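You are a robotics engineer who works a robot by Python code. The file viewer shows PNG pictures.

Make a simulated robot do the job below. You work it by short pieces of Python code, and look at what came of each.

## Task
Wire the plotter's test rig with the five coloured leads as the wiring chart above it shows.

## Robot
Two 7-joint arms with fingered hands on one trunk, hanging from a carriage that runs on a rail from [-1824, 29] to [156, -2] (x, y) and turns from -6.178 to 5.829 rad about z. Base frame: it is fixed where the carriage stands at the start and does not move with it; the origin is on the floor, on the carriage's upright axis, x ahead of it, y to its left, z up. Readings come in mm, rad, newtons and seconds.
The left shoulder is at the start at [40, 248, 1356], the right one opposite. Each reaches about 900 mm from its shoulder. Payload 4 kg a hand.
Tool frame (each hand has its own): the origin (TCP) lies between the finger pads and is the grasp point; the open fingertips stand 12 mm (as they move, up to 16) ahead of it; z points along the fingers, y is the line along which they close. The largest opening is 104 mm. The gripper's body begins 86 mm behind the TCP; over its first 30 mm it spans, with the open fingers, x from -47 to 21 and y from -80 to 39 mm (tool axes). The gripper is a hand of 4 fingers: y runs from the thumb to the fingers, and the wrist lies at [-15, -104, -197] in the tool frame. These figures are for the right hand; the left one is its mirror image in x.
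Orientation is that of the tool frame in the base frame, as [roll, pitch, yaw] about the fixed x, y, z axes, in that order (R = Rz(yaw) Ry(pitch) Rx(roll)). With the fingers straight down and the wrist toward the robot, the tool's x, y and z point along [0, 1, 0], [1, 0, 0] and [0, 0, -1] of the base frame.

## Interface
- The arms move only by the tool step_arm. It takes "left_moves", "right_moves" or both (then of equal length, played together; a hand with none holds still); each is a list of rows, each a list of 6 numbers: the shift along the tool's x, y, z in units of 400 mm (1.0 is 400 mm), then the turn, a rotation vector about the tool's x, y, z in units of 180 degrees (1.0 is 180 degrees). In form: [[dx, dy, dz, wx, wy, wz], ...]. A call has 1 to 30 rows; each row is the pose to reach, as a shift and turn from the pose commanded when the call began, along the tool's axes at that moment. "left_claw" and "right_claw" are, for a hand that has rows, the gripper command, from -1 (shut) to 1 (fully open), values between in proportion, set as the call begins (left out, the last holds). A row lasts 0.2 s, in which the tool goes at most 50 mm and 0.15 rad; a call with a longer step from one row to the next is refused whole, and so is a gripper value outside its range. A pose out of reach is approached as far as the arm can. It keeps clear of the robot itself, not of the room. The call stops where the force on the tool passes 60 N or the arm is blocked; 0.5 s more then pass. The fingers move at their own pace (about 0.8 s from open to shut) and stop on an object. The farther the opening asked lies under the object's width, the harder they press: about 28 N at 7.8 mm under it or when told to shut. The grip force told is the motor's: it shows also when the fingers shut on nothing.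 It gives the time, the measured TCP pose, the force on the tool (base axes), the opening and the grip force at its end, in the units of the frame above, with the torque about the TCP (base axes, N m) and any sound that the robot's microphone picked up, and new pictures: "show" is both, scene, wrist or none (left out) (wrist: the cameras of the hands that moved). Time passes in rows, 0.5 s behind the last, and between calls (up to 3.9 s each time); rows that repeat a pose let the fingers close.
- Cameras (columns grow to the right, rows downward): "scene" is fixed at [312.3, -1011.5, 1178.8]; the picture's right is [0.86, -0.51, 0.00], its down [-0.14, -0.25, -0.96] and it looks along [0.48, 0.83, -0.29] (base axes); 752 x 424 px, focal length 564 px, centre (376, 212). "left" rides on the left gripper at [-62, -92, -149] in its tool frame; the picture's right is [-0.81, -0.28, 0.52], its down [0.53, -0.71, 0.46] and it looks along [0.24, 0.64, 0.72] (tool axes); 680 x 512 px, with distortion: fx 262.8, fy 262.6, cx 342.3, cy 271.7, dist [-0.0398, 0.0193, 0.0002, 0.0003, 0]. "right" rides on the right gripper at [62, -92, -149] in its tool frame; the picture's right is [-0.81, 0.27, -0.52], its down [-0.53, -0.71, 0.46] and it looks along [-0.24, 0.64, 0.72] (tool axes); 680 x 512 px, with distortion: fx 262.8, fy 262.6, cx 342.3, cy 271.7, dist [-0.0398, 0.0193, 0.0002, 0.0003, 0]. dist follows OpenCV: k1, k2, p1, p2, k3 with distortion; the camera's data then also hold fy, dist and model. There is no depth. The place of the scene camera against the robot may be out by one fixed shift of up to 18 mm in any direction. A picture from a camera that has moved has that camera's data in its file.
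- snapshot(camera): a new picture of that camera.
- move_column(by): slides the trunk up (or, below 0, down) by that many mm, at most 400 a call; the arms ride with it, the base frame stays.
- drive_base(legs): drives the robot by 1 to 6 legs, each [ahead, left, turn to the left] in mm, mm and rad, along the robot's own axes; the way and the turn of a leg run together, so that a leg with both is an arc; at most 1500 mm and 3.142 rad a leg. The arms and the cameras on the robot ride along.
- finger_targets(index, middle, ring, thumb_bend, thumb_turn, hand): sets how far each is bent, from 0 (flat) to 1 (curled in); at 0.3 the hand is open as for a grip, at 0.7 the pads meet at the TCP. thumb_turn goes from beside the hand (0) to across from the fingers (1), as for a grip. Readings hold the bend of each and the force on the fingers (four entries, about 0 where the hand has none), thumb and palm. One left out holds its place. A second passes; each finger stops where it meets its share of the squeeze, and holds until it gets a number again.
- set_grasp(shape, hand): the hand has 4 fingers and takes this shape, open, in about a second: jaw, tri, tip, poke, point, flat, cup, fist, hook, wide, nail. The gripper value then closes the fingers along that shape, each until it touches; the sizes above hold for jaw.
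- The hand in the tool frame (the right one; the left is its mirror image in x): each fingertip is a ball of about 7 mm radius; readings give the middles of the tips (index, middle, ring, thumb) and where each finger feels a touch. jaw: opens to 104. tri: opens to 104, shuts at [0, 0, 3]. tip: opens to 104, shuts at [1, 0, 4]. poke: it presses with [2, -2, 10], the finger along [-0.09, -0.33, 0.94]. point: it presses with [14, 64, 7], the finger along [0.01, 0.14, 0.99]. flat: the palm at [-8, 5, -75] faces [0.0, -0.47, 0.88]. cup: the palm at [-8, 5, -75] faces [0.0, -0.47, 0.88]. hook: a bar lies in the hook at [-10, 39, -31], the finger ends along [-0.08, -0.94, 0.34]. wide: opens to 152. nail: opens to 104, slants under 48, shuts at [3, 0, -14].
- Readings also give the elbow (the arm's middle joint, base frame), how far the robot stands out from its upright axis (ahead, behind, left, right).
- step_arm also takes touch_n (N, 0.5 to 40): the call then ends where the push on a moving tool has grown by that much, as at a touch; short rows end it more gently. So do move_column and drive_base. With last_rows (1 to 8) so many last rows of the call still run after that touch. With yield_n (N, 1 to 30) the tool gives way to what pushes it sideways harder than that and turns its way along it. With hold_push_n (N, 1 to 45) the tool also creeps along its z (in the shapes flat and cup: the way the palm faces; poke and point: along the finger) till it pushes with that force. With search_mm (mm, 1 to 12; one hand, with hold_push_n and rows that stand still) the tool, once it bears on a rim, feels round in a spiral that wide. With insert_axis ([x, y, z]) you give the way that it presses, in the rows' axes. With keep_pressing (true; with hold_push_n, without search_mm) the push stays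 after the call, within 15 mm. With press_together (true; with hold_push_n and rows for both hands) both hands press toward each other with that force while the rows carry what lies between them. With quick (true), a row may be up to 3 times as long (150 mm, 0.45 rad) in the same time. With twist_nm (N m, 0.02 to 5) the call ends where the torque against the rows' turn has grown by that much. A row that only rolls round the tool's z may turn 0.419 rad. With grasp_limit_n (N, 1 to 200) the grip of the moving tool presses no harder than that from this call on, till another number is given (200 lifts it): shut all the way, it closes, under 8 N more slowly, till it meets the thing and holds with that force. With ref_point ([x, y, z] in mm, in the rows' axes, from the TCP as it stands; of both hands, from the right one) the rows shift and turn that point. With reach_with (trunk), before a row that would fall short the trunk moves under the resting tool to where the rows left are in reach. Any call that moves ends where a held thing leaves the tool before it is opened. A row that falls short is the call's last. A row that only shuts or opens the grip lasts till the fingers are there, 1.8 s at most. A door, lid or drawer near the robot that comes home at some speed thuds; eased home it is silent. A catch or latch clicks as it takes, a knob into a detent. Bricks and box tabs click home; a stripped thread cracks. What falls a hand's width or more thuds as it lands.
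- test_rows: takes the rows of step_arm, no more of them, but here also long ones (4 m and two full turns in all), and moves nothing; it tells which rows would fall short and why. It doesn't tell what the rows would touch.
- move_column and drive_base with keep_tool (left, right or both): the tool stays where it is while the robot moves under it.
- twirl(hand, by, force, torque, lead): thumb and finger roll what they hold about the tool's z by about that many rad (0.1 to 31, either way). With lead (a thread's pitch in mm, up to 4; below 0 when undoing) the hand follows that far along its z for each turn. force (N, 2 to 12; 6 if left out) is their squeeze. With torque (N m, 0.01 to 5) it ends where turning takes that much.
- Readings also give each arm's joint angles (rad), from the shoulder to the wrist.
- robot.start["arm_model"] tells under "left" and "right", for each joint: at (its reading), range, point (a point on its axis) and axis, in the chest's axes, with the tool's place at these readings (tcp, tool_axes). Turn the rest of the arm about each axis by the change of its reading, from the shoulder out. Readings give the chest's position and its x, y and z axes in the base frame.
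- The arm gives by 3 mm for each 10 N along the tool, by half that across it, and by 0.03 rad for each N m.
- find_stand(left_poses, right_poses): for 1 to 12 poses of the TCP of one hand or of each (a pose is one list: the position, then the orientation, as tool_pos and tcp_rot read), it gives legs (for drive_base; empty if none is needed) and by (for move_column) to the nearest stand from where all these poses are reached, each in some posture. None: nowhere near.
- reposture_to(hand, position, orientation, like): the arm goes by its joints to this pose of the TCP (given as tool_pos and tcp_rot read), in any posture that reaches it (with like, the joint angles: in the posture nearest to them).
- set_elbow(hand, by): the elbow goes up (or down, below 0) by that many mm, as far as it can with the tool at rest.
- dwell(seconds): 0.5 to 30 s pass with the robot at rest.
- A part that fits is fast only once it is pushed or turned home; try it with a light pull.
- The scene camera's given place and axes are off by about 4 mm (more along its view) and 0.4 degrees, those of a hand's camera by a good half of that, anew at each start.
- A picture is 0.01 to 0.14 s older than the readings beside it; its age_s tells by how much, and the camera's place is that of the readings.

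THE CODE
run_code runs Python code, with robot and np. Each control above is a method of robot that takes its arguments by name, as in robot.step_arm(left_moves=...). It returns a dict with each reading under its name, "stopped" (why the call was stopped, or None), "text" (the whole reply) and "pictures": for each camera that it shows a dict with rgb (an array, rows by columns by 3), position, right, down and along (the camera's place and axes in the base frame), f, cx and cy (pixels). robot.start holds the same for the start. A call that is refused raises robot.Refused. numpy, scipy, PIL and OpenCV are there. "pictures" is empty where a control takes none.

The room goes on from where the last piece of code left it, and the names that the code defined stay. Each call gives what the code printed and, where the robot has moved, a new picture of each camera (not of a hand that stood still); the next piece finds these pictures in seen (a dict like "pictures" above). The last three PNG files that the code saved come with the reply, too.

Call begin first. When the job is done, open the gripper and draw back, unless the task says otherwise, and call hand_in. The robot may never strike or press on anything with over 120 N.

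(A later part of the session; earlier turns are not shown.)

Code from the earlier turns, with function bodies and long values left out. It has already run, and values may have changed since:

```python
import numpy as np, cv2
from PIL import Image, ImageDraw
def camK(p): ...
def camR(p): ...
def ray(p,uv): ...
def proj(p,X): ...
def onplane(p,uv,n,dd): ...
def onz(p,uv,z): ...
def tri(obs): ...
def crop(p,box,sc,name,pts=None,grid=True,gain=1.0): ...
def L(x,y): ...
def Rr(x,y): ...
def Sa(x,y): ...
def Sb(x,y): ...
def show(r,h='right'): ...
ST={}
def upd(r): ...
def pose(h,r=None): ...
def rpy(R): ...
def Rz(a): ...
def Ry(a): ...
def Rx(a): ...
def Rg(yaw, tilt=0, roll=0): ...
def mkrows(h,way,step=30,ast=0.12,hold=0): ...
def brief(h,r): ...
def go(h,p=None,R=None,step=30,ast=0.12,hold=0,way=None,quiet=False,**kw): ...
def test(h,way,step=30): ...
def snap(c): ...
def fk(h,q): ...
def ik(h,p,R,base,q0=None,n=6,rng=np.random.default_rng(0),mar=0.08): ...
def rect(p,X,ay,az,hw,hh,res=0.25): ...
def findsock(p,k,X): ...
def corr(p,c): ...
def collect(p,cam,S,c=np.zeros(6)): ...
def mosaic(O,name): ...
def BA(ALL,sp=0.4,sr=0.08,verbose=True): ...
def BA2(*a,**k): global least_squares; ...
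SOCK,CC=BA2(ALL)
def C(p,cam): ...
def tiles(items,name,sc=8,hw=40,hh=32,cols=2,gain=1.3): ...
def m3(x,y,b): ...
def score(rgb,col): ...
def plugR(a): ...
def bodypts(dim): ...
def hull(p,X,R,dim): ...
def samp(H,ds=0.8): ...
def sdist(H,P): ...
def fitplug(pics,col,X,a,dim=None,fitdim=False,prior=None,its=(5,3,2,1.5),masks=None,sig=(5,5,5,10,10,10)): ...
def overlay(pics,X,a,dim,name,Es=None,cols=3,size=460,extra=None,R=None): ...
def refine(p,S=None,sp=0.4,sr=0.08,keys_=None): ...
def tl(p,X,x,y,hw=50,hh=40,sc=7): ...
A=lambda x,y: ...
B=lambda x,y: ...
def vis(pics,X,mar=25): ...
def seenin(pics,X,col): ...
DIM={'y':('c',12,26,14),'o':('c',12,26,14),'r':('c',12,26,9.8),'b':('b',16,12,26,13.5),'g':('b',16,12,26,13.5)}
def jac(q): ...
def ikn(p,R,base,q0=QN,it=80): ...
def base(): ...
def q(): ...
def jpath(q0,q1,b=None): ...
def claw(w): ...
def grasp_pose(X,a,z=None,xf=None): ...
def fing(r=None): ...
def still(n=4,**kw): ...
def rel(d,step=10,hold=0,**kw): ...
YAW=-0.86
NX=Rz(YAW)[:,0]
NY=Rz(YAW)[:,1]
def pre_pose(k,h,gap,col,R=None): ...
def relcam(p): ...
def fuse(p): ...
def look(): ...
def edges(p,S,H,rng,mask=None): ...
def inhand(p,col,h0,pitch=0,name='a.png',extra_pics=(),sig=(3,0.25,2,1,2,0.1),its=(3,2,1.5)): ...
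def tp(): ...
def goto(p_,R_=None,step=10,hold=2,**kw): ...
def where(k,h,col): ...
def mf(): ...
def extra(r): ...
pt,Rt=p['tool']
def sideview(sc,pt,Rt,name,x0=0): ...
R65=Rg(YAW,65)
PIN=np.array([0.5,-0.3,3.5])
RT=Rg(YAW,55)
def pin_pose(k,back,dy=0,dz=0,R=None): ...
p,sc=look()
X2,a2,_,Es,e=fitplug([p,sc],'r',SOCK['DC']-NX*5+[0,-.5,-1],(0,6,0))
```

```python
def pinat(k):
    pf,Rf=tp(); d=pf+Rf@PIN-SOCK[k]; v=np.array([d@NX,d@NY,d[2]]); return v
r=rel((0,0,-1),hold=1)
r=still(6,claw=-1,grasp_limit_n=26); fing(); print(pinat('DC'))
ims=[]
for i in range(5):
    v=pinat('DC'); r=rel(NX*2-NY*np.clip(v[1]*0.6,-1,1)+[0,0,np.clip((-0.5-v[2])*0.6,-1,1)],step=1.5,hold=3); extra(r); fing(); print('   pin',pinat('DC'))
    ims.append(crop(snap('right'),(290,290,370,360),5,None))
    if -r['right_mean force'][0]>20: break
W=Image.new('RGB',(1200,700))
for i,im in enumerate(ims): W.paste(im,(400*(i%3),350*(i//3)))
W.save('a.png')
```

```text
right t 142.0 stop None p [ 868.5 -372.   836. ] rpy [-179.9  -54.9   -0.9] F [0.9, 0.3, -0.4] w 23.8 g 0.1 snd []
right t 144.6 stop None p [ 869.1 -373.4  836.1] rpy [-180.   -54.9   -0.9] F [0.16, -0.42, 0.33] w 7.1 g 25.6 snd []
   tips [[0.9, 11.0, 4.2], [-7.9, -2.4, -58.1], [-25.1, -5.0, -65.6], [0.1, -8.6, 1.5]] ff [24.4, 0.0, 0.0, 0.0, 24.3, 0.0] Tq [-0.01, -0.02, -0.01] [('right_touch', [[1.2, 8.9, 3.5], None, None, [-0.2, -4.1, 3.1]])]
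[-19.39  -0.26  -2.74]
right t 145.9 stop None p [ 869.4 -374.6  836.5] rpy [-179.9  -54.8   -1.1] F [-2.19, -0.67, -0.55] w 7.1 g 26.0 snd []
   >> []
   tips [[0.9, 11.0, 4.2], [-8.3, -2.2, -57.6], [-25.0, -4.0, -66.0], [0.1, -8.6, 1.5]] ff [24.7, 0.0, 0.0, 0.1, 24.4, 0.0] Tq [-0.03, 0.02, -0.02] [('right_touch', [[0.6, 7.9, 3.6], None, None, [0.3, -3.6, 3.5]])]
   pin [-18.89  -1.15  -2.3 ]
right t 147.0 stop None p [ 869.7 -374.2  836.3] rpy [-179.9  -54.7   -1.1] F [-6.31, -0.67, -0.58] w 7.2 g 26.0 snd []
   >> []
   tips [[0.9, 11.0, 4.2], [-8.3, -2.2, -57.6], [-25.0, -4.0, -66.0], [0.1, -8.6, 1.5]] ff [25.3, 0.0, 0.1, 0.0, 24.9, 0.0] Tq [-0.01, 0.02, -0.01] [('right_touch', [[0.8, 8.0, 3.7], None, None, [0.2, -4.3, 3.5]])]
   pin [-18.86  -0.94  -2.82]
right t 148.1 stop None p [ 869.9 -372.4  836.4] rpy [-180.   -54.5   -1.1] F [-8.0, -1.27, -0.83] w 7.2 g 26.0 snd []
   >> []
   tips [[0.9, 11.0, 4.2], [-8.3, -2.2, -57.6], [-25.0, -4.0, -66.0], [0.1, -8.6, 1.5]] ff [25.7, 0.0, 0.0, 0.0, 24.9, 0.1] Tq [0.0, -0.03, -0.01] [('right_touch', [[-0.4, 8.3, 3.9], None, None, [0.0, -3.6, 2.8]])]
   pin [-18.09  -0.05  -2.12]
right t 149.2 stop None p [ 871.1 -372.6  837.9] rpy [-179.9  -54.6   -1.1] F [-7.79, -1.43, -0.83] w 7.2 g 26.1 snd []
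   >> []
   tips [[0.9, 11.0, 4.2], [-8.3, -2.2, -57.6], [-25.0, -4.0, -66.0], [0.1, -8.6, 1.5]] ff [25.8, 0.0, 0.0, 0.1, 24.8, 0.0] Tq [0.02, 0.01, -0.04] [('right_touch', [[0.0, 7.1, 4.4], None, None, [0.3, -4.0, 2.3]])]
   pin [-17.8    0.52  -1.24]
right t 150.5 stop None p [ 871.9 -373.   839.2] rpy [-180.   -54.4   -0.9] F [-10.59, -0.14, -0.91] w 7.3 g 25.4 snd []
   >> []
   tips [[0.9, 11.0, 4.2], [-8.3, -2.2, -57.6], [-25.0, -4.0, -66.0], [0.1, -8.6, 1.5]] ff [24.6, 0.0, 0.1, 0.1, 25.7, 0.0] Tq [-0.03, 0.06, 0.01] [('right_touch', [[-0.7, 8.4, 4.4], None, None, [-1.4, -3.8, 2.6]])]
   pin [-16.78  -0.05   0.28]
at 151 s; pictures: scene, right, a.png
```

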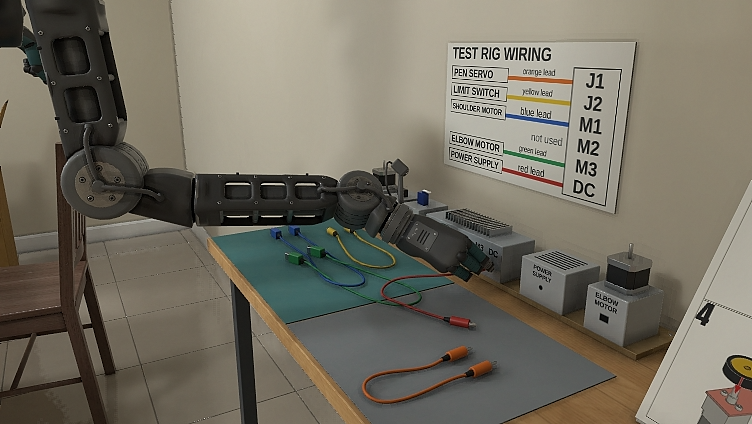

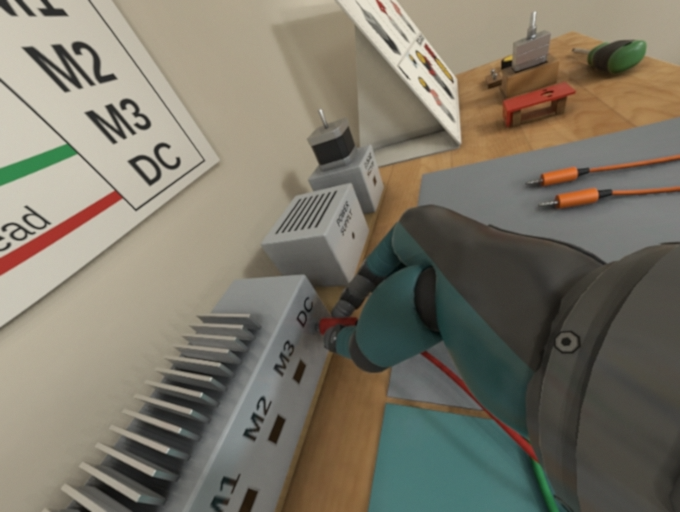

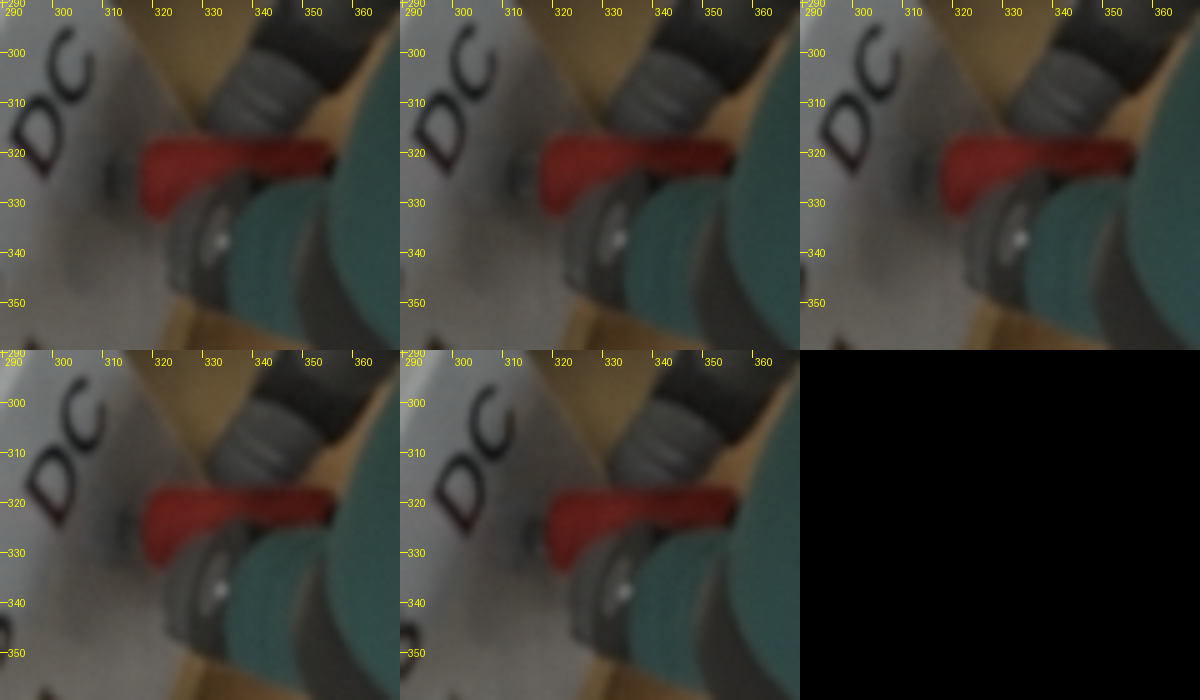

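```python
ims=[]
for i in range(6):
    v=pinat('DC'); r=rel(NX*2-NY*np.clip((v[1]-1)*0.5,-1,1)+[0,0,np.clip((0-v[2])*0.5,-1,1)],step=1.5,hold=3); extra(r); fing(); print('   pin',pinat('DC'))
    ims.append(crop(snap('right'),(290,290,370,360),5,None))
    if -r['right_mean force'][0]>21: break
W=Image.new('RGB',(1200,700))
for i,im in enumerate(ims): W.paste(im,(400*(i%3),350*(i//3)))
W.save('a.png')
```

```text
right t 151.6 stop None p [ 872.1 -372.9  838.9] rpy [-180.   -54.4   -0.9] F [-11.72, -0.13, 0.0] w 6.4 g 25.8 snd []
   >> []
   tips [[0.9, 11.0, 4.2], [-8.3, -2.2, -57.6], [-25.0, -4.0, -66.0], [0.1, -8.6, 1.5]] ff [24.4, 0.0, 0.1, 0.0, 25.1, 0.0] Tq [-0.01, 0.05, -0.04] [('right_touch', [[-0.5, 8.0, 3.8], None, None, [0.3, -4.5, 3.2]])]
   pin [-16.55   0.13  -0.06]
right t 152.7 stop None p [ 876.  -371.8  837.7] rpy [179.9 -54.5  -0.9] F [-10.4, -0.25, -0.16] w 6.4 g 26.8 snd ['snap']
   >> ['heard: snap']
   tips [[0.9, 11.0, 4.2], [-8.3, -2.2, -57.6], [-25.0, -4.0, -66.0], [1.3, -9.0, 1.6]] ff [24.6, 0.0, 0.0, 0.0, 23.9, 0.1] Tq [-0.02, 0.01, -0.04] [('right_touch', [[0.7, 8.1, 3.6], None, None, [1.7, -4.2, 3.0]])]
   pin [-13.17   1.73  -0.63]
right t 153.8 stop None p [ 876.4 -372.   837.6] rpy [-180.   -54.5   -1.1] F [-13.83, 1.08, 0.81] w 6.4 g 26.3 snd []
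   >> []
   tips [[0.9, 11.0, 4.2], [-8.3, -2.2, -57.6], [-25.0, -4.0, -66.0], [1.3, -9.0, 1.6]] ff [24.7, 0.0, 0.0, 0.1, 25.6, 0.0] Tq [-0.02, 0.04, -0.04] [('right_touch', [[-0.6, 7.5, 4.4], None, None, [1.6, -4.6, 3.0]])]
   pin [-12.21   1.3   -1.38]
right t 154.9 stop None p [ 876.7 -372.2  838.8] rpy [180.  -54.3  -1.2] F [-16.57, 0.8, 0.49] w 6.4 g 25.8 snd []
   >> []
   tips [[0.9, 11.0, 4.2], [-8.3, -2.2, -57.6], [-25.0, -4.0, -66.0], [1.3, -9.0, 1.6]] ff [24.8, 0.1, 0.0, 0.0, 25.7, 0.0] Tq [0.01, 0.04, -0.07] [('right_touch', [[0.0, 8.3, 4.2], None, None, [0.4, -4.0, 3.1]])]
   pin [-11.69   1.96   0.23]
right t 156.0 stop None p [ 878.8 -372.4  840. ] rpy [-179.9  -54.4   -1.2] F [-18.69, 3.15, 4.86] w 6.6 g 26.3 snd []
   >> []
   tips [[0.9, 11.0, 4.2], [-8.3, -2.2, -57.6], [-25.0, -4.0, -66.0], [-2.2, -9.3, 2.4]] ff [24.7, 0.1, 0.0, 0.0, 28.7, 0.0] Tq [0.03, 0.02, -0.1] [('right_touch', [[0.1, 8.3, 3.5], None, None, [-1.6, -4.1, 1.9]])]
   pin [-9.99  0.64  0.43]
right t 157.1 stop None p [ 880.1 -372.3  839.5] rpy [-179.9  -54.5   -1.3] F [-20.88, 3.39, 6.32] w 6.6 g 25.6 snd []
   >> []
   tips [[0.9, 11.0, 4.2], [-8.3, -2.2, -57.6], [-25.0, -4.0, -66.0], [-3.1, -9.1, 1.7]] ff [25.6, 0.1, 0.0, 0.0, 29.1, 0.0] Tq [0.06, 0.06, -0.11] [('right_touch', [[0.0, 7.9, 4.3], None, None, [-3.0, -4.2, 2.5]])]
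   pin [-8.77  0.41  0.45]
at 157 s; pictures: scene, right, a.png
```

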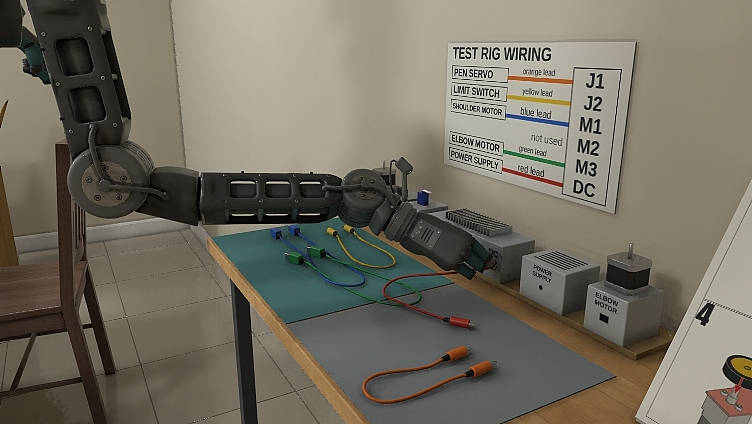

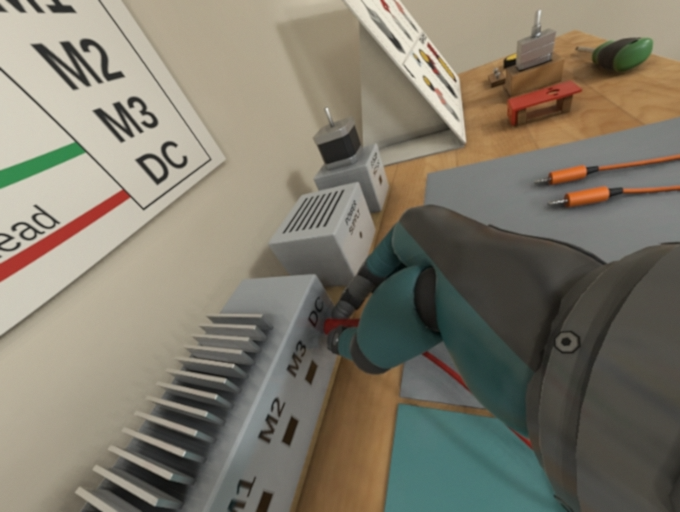

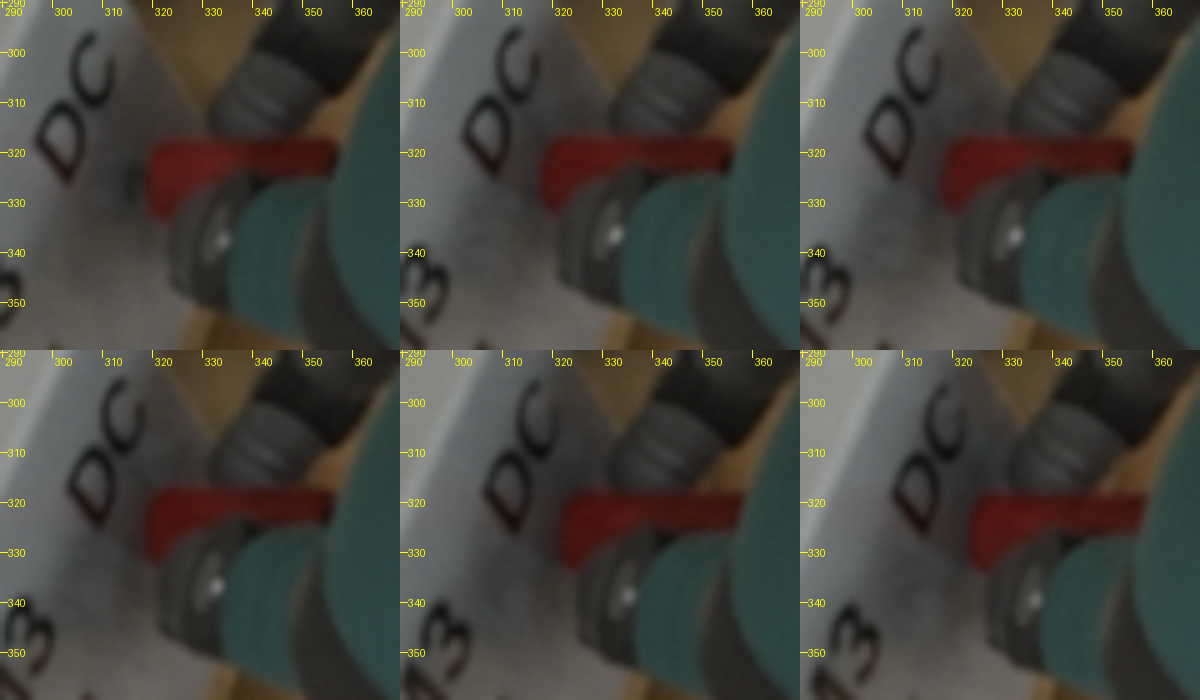

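```python
def unload():
    for i in range(4):
        F_=np.array(ST.get('right_mean force',ST['right_force']))
        if -F_@NX<4: break
        r=rel(NX*np.clip((F_@NX+2)*0.5,-9,0),step=2.5,hold=3)
unload(); fing()
r=still(4,claw=claw(21))
r=rel((-4,0,30),step=8)
r=go('right',(800,-420,885),Rg(25,15),step=25,hold=2); q()
r=upd(robot.set_grasp(shape='tri',hand='right'))
p,sc=look()
X2,a2,_,Es,e=fitplug([p,sc],'r',SOCK['DC']-NX*1,(0,0,0)); print(X2-SOCK['DC'],a2,e); overlay([p,sc],X2,a2,DIM['r'],'a.png',Es,size=600,extra=SOCK['DC'])
```

```text
right t 158.6 stop None p [ 879.4 -372.8  842. ] rpy [-179.9  -54.8   -1.1] F [-5.98, -0.4, 0.77] w 6.4 g 26.0 snd []
right t 159.5 stop None p [ 879.1 -372.9  842. ] rpy [180.  -54.9  -1. ] F [-2.94, -0.92, 0.36] w 6.3 g 26.0 snd []
   tips [[1.6, 10.1, 3.9], [-8.3, -2.2, -57.6], [-25.0, -4.0, -66.0], [-4.2, -8.1, 2.1]] ff [22.8, 0.1, 0.0, 0.0, 23.3, 0.0] Tq [-0.01, -0.02, -0.06] [('right_touch', [[-1.1, 7.0, 4.4], None, None, [-3.8, -4.1, 1.4]])]
right t 161.4 stop None p [ 880.6 -371.6  841.1] rpy [-179.9  -54.9   -1.1] F [-1.21, -0.13, 0.22] w 20.8 g 0.1 snd []
right t 162.7 stop None p [ 876.6 -371.1  872.9] rpy [-179.9  -54.7   -0.8] F [-0.4, 0.5, 0.6] w 20.5 g 0.1 snd []
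right t 164.7 stop None p [ 800.3 -420.3  882.6] rpy [-180.   -15.4   24.9] F [-0.44, 0.33, 0.04] w 20.6 g 0.1 snd []
   q [-0.518, 0.276, 1.028, 1.799, 0.096, -1.211, 1.244] el [344.5, -321.9, 1046.5] chest [150.1, -3.0, 1318.9]
[ 0.23 -0.63 -0.03] [ 0.31  0.03 -0.29] [0.24, 0.18]
at 166 s; pictures: scene, right, left, a.png
```

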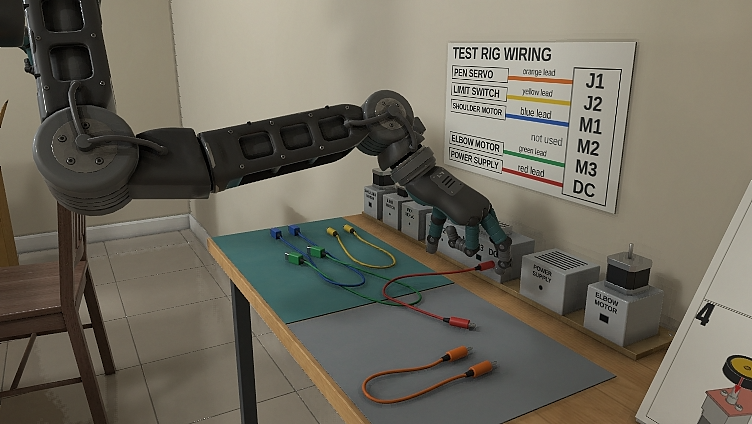

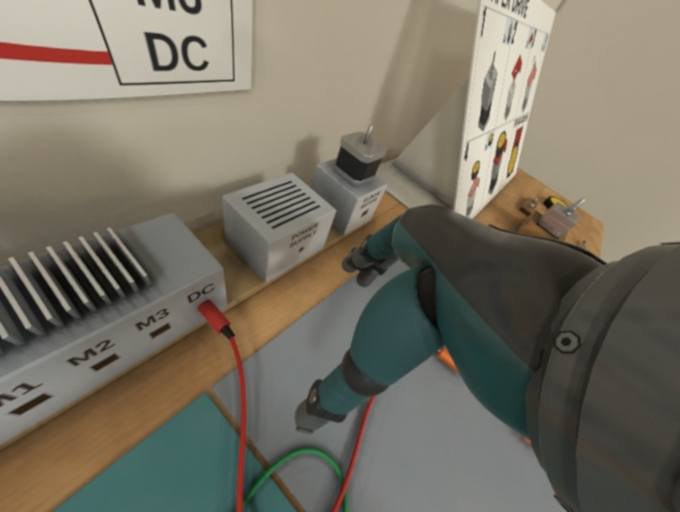

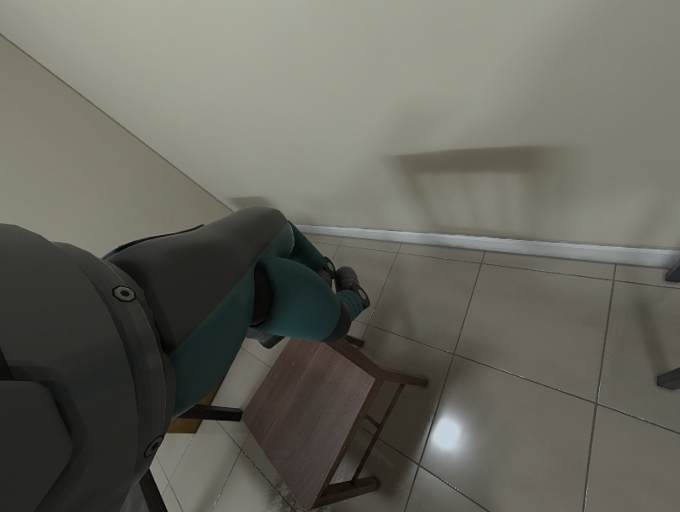

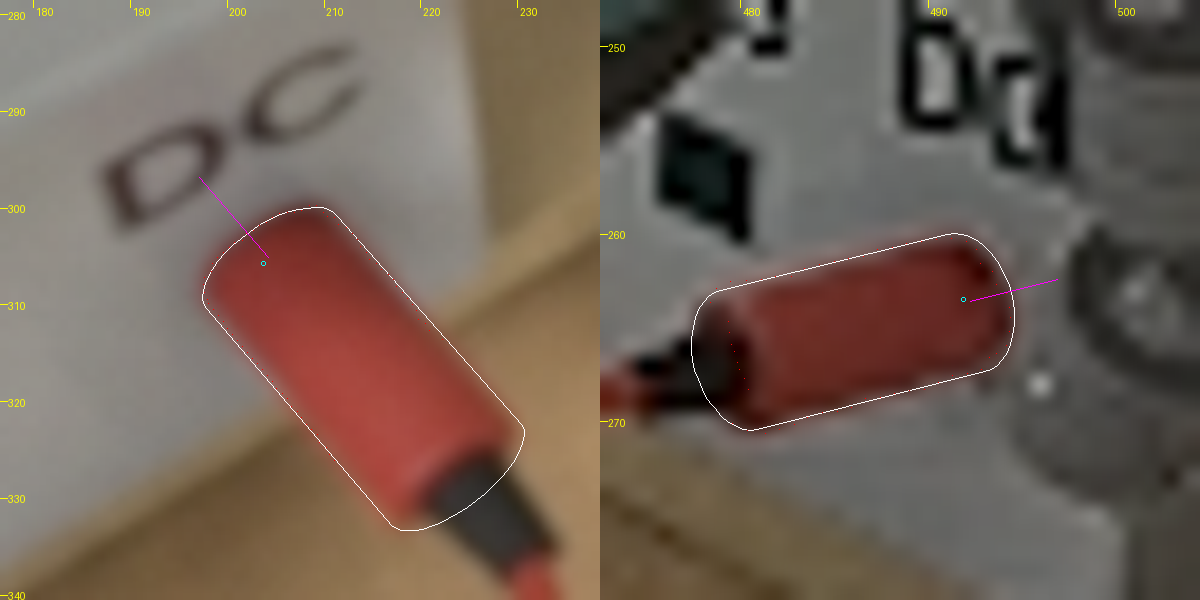

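```python
ZM=803.8
def locate(col,Xc,yaw,pics,name='a.png',z=None,roll=0,dim=None,its=(6,4,3,2,1.5)):
    dim=dim or DIM[col]
    z=z or ZM+(6 if dim[0]=='c' else (dim[2]/2 if abs(roll)<45 else dim[1]/2))
    X=np.array([Xc[0],Xc[1],z])+plugR((yaw,0,0))[:,0]*13
    X2,a2,_,Es,e=fitplug(pics,col,X,(yaw,0,roll),dim=dim,its=its,sig=(8,8,0.7,20,1.5,2))
    print('plug front',X2,'angles',a2,e); overlay(pics,X2,a2,dim,name,Es,size=500); return X2,a2
PB=16.0
def pick_pose(X,a,tilt,dz=0,back=None):
    R=Rg(a[0],tilt); c=np.array(X)-Rg(a[0])[:,0]*(PB if back is None else back); c[2]=ZM+7.2+dz
    return c-R@PIN,R
print(onz(sc,(460,322),809.8))
r=upd(robot.set_grasp(shape='tip',hand='right'))
X=onz(sc,(460,322),809.8)
pg,R_=pick_pose(X+plugR((-40,0,0))[:,0]*13,(-40,),45,dz=35)
print(test('right',[(pg,R_),(pg-[0,0,35],R_)]))
r=go('right',pg,R_,hold=2,claw=claw(24),step=20); q()
p,sc=look(); X,a=locate('r',X,-40,[p,sc])
```

```text
[ 757.57 -462.58  809.8 ]
every row is in reach
right fingertips at the last pose, as now bent (base frame): [[716.0, -506.0, 813.0], [726.0, -433.0, 838.0], [713.0, -419.0, 835.0], [791.0, -416.0, 812.0]]
right t 169.4 stop None p [ 751.3 -459.5  848.4] rpy [179.5 -45.2 -39.1] F [-0.42, 0.25, -0.58] w 23.4 g 0.2 snd []
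   q [-0.11, 0.009, 1.094, 1.644, -0.841, -1.304, 2.374] el [364.2, -178.5, 996.8] chest [150.2, -3.2, 1319.3]
plug front [ 763.54 -471.98  809.57] angles [-58.33   0.36   0.01] [1.4, 0.24]
at 169 s; pictures: scene, right, a.png
```

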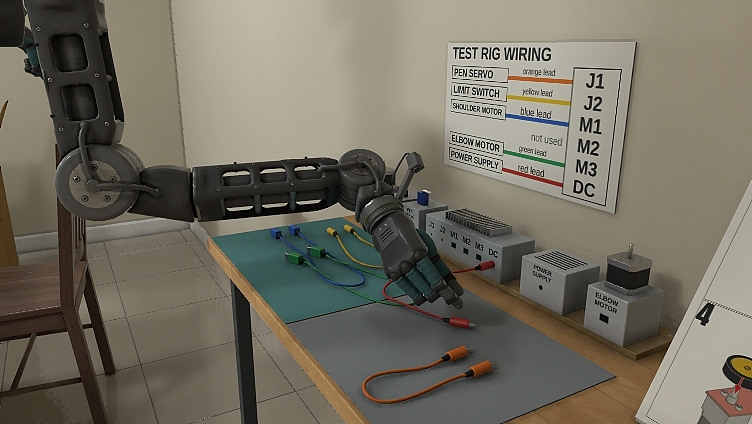

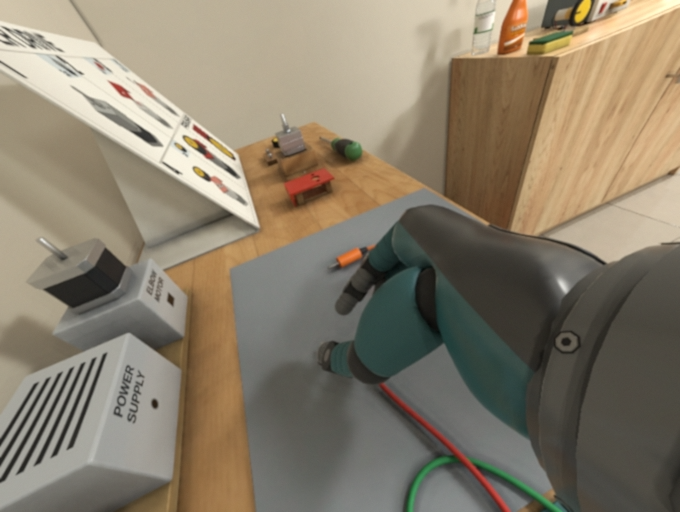

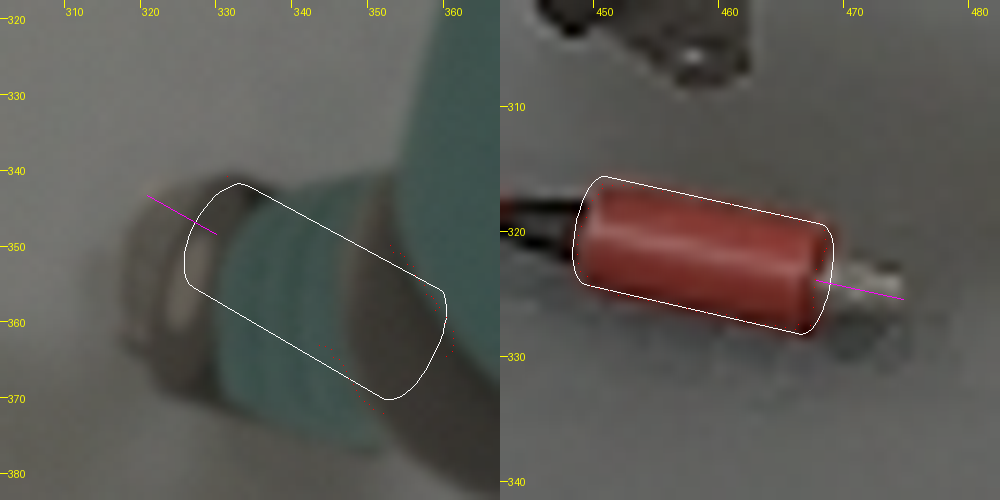

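```python
r=rel(-Rg(-45)[:,0]*45+[0,0,-5],hold=2,step=15)
p,sc=look(); X,a=locate('r',(757,-463),-48,[p,sc])
```

```text
right t 170.9 stop None p [ 719.  -428.2  844. ] rpy [179.5 -45.2 -39. ] F [-0.22, -0.09, 0.01] w 23.4 g 0.1 snd []
plug front [ 762.61 -473.1   810.21] angles [-54.99  -0.4   -0.01] [0.18, 0.36]
at 171 s; pictures: scene, right, a.png
```

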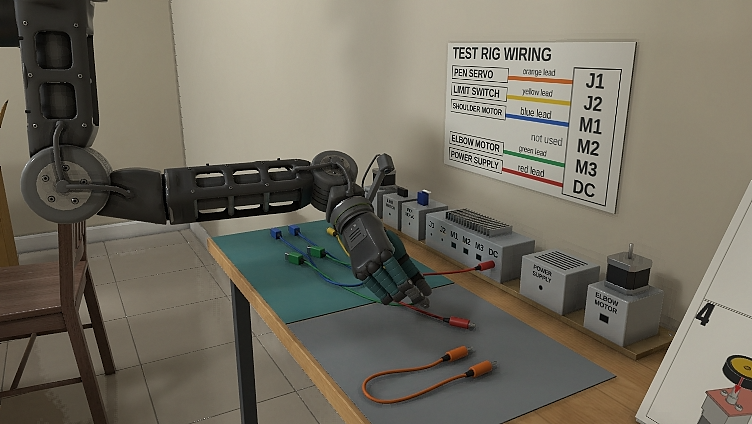

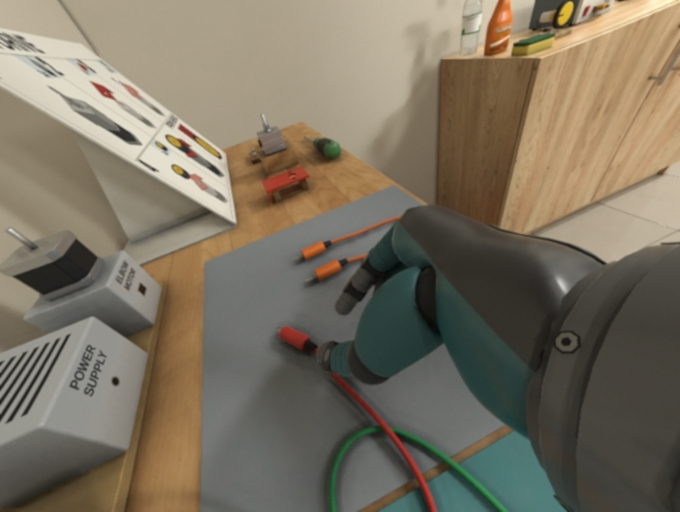

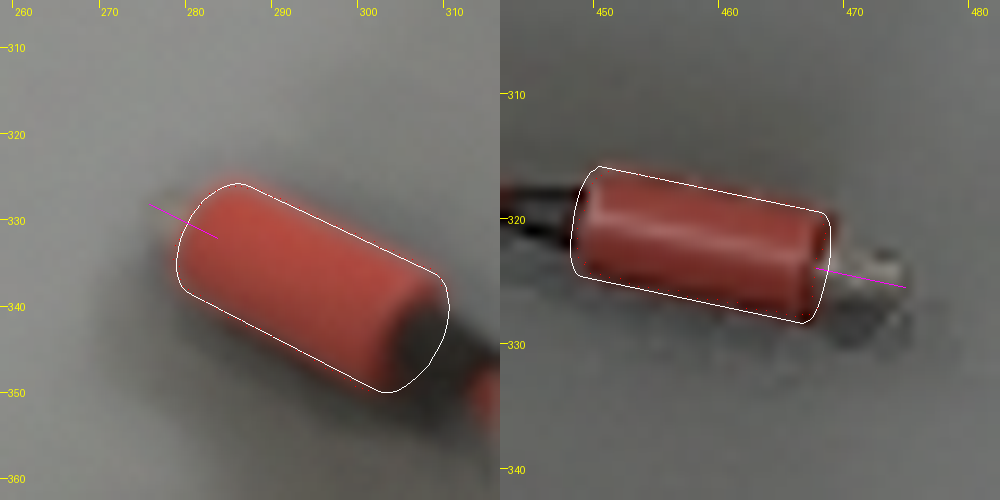

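```python
def pick(X,a,tilt=45,force=26,wopen=24,back=None,dz=0,lift=22,roll=0):
    pg,R_=pick_pose(X,a,tilt,back=back,dz=dz)
    t=test('right',[(pg+[0,0,25],R_),(pg,R_)])
    if not t.startswith('every'): raise Exception(t)
    r=go('right',pg+[0,0,25],R_,step=20,claw=claw(wopen),quiet=True)
    r=goto(pg+[0,0,7],R_,step=8); q()
    r=rel((0,0,-(8.5 if dz==0 else 7)),step=1.5,touch_n=2.0); fing()
    print('   pinch z',(tp()[0]+tp()[1]@PIN)[2])
    r=still(6,claw=-1,grasp_limit_n=force); fing()
    if lift: r=rel((0,0,lift),step=6,hold=2); fing()
    return r
r=pick(X,a)
p,sc=look(); crop(p,(280,280,380,370),7,'a.png',gain=1.3); crop(sc,(420,270,500,330),10,'b.png',gain=1.3)
```

```text
right t 173.0 stop None p [ 752.9 -458.2  820.1] rpy [179.6 -44.8 -54.9] F [-0.07, 0.13, 0.09] w 23.4 g 0.0 snd []
   q [-0.044, 0.148, 1.016, 1.401, -0.857, -1.527, 2.642] el [414.4, -195.9, 1000.3] chest [150.2, -3.2, 1318.9]
right t 174.9 stop stopped in row 6 (right hand): the force on the tool changed by as much as was asked; the commanded pose now lies on the row's line, as far along as the tool got p [ 751.6 -458.1  814. ] rpy [179.6 -44.8 -54.9] F [0.9, -0.3, 0.3] w 23.5 g 0.1 snd []
   tips [[1.5, 18.8, 4.1], [-8.6, -3.5, -46.5], [-25.0, -8.1, -55.3], [-0.6, -20.1, 2.6]] ff [0.0, 0.0, 0.1, 0.1, 0.6, 0.0] Tq [0.06, 0.0, 0.0] [('right_touch', [None, None, None, [-5.6, -21.8, 12.0]])]
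   pinch z 811.9904789814698
right t 177.2 stop None p [ 753.4 -458.7  817.9] rpy [179.7 -45.1 -55.1] F [-0.27, 0.15, 2.71] w 4.3 g 25.6 snd []
   tips [[2.2, 5.5, 3.1], [-9.3, -2.8, -57.7], [-25.2, -4.5, -66.4], [2.6, -5.1, 0.3]] ff [21.0, 0.0, 0.0, 0.1, 22.9, 0.0] Tq [-0.02, -0.02, -0.02] [('right_touch', [[-2.6, 5.2, 7.9], None, None, [-2.1, -4.7, 7.1]])]
right t 178.4 stop stopped in row 4 (right hand): the held thing left the tool; the commanded pose is now the measured one p [ 752.  -458.   823.8] rpy [179.7 -44.7 -54.8] F [-0.4, 0.4, -0.8] w 0.0 g 23.6 snd []
   tips [[1.3, 5.4, 3.7], [-9.3, -3.1, -47.6], [-25.1, -6.5, -55.2], [0.9, -4.7, 2.9]] ff [0.1, 0.1, 0.0, 0.1, 0.0, 0.0] Tq [-0.01, 0.01, 0.05] [('right_touch', [[-2.6, 5.2, 7.9], None, None, [-2.1, -4.7, 7.1]])]
at 178 s; pictures: scene, right, a.png, b.png
```

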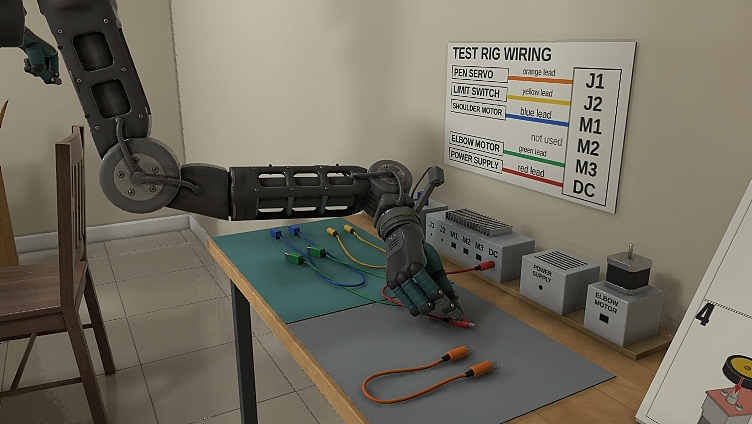

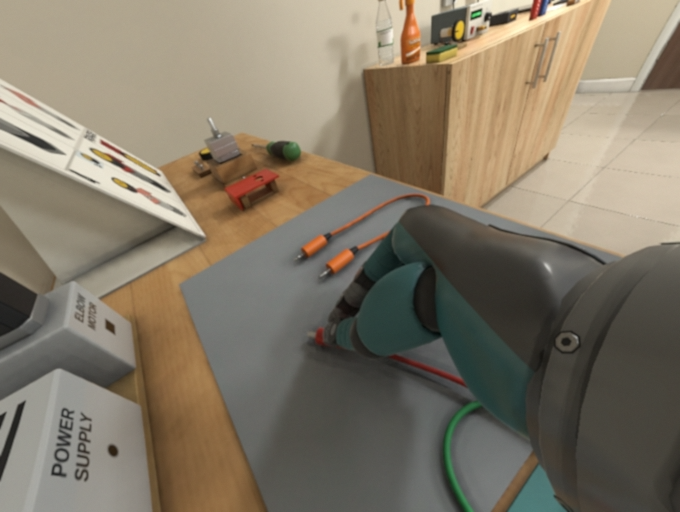

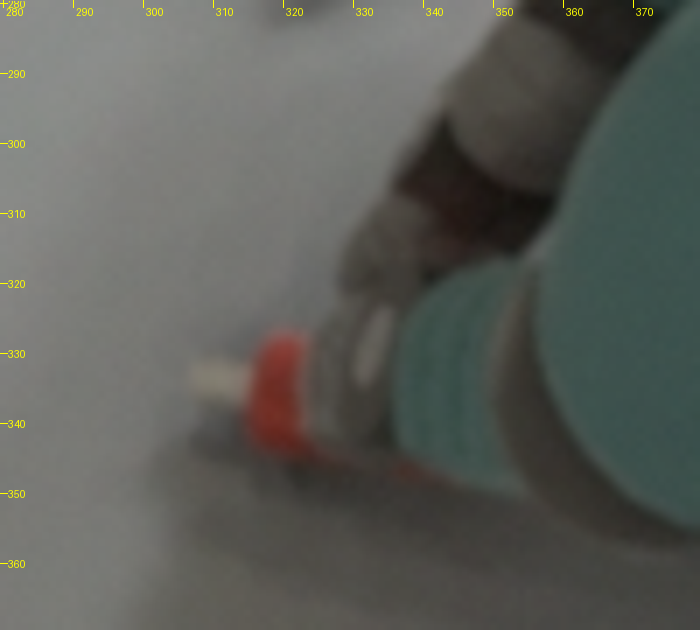

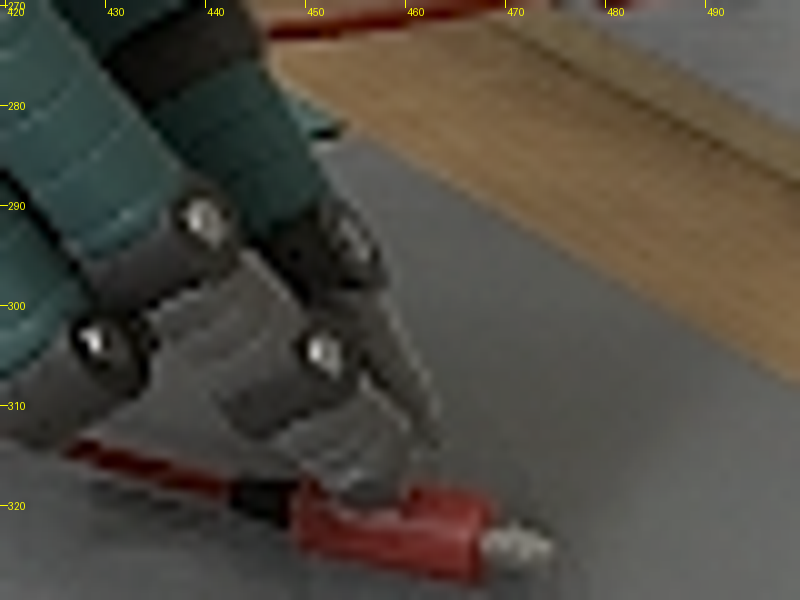

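```python
r=rel((0,0,25),step=10,claw=claw(24))
r=go('right',(730,-430,860),Rg(-45),step=20); q()
r=upd(robot.set_grasp(shape='tri',hand='right')); r=still(4,claw=claw(24))
p,sc=look(); X,a=locate('r',(755,-462),-55,[p,sc])
```

```text
right t 179.4 stop None p [ 752.2 -458.3  849.4] rpy [179.7 -44.6 -54.8] F [-0.7, -0.1, 0.4] w 24.3 g 0.1 snd []
right t 181.3 stop None p [ 730.  -429.4  861.7] rpy [179.9   0.1 -45.1] F [0.1, 0.5, 0.5] w 24.8 g 0.0 snd []
   q [0.056, 0.312, 1.18, 1.454, -0.578, -1.969, 1.782] el [469.8, -214.9, 1018.9] chest [150.1, -3.3, 1319.2]
right t 184.6 stop None p [ 730.  -429.4  861.7] rpy [179.9  -0.1 -45.1] F [0.23, -0.11, -0.08] w 22.5 g 0.1 snd []
plug front [ 763.89 -475.1   810.11] angles [-57.28  -0.3    0.02] [0.18, 0.27]
at 185 s; pictures: scene, right, a.png
```

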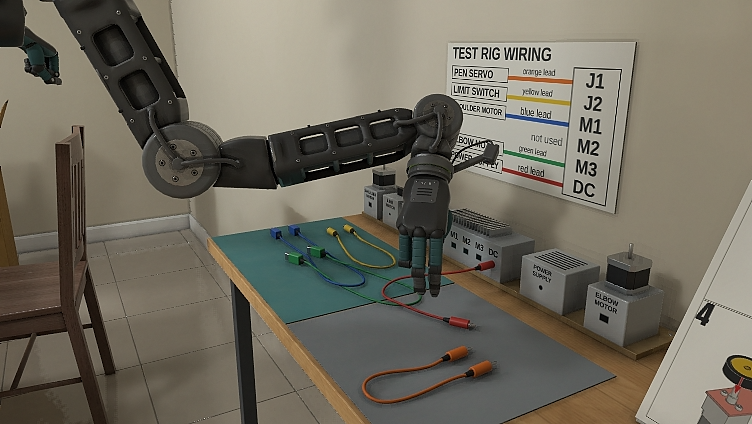

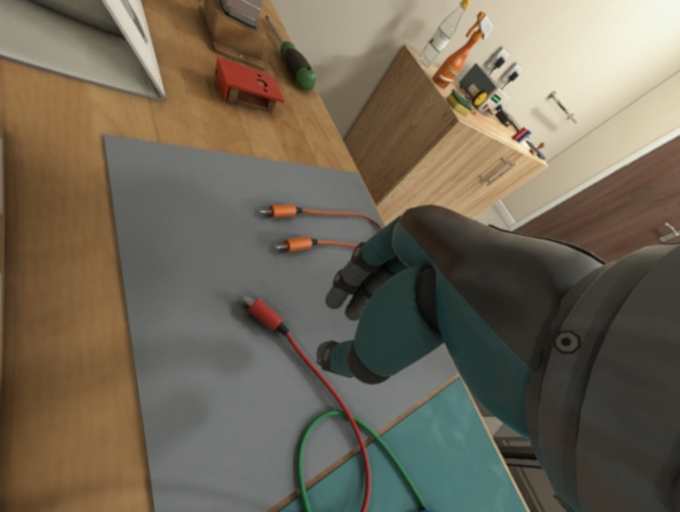

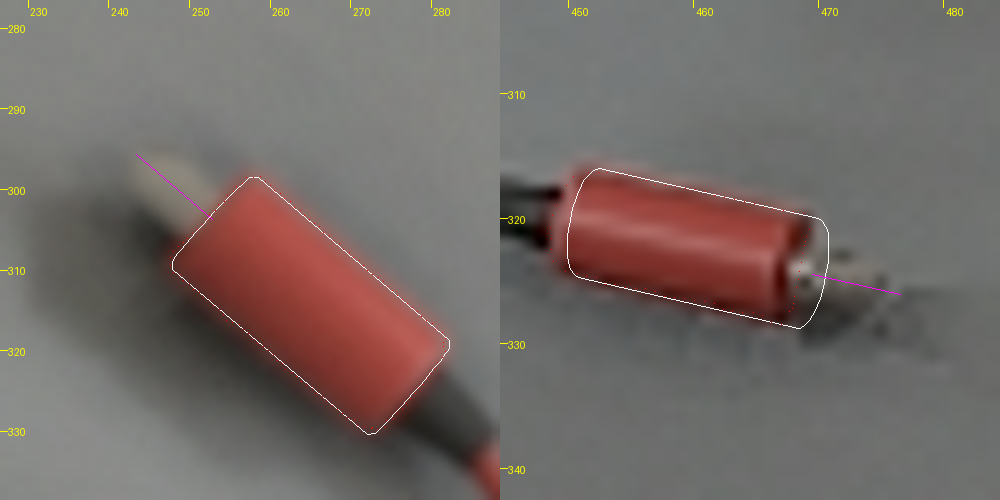

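```python
r=upd(robot.set_elbow(hand='right',by=70)); q()
def pick3(X,a,force=16,wopen=24,xf=14.0,lift=22,z=None,touch=True):
    pg,R_=grasp_pose(X,a,815.3 if z is None else z,xf)
    t=test('right',[(pg+[0,0,28],R_),(pg,R_)])
    if not t.startswith('every'): raise Exception(t)
    r=go('right',pg+[0,0,28],R_,step=20,claw=claw(wopen),quiet=True)
    r=goto(pg+[0,0,7],R_,step=8); q()
    r=goto(pg+[0,0,-2 if touch else 0],None,step=1.5,hold=0 if touch else 2,touch_n=2.0); fing()
    print('   at',tp()[0],'aim',pg)
    r=still(6,claw=-1,grasp_limit_n=force); fing()
    if lift: r=rel((0,0,lift),step=6,hold=2); fing()
    return r
r=pick3(X,a,xf=14.5)
p,sc=look(); h,d=inhand(p,'r',np.array([14,-0.4,6.]),extra_pics=[sc])
```

```text
q [0.726, 0.229, 1.719, 1.456, -1.391, -1.461, 1.45] el [571.6, -72.8, 1087.8] chest [149.9, -3.3, 1319.0]
right t 188.4 stop None p [ 756.4 -463.8  824.6] rpy [180.   -0.4 -57.1] F [0.32, 0.14, -0.3] w 22.5 g 0.1 snd []
   q [0.674, 0.469, 1.785, 1.049, -1.408, -1.511, 1.773] el [595.8, -144.7, 1100.5] chest [150.2, -3.1, 1319.0]
right t 190.8 stop stopped in row 8 (right hand): the force on the tool changed by as much as was asked; the commanded pose now lies on the row's line, as far along as the tool got p [ 757.5 -464.9  814.6] rpy [-179.9   -0.4  -57.1] F [-0.2, 0.7, 0.3] w 22.7 g 0.0 snd []
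   tips [[9.4, 18.3, 4.5], [-8.4, 19.2, 4.3], [-24.8, -6.7, -54.8], [0.0, -19.4, 3.1]] ff [0.0, 0.0, 0.1, 0.0, 0.7, 0.0] Tq [0.02, 0.0, -0.02] [('right_touch', [None, None, None, [4.0, -22.9, 12.2]])]
   at [ 758.14 -464.2   814.79] aim [ 756.05 -462.9   815.3 ]
right t 192.5 stop None p [ 756.9 -463.   814.6] rpy [-179.9   -0.4  -57.1] F [-0.16, -0.3, 0.8] w 4.1 g 16.1 snd []
   tips [[9.5, 9.7, 3.7], [-9.1, 10.4, 4.0], [-25.2, -7.0, -62.8], [0.5, -11.9, 2.9]] ff [8.4, 6.6, 0.0, 0.1, 15.4, 0.1] Tq [0.02, -0.02, 0.0] [('right_touch', [[9.5, 3.8, 4.4], [-8.8, 4.9, 4.6], None, [-0.6, -6.5, 4.6]])]
right t 193.8 stop None p [ 756.9 -463.1  835.8] rpy [180.   -0.4 -57.1] F [0.03, -0.25, 0.07] w 4.1 g 16.2 snd []
   tips [[8.2, 8.7, 4.8], [-9.1, 10.4, 4.0], [-24.8, -4.7, -65.4], [0.5, -11.9, 2.9]] ff [8.5, 6.0, 0.1, 0.0, 14.4, 0.1] Tq [-0.03, 0.01, 0.01] [('right_touch', [[8.6, 3.2, 5.4], [-9.2, 5.2, 3.9], None, [0.0, -6.7, 5.0]])]
in tool [11.71 -0.43  6.63] dir deg y,z [-0.09  0.31] [0.6]
at 194 s; pictures: scene, right, a.png
```

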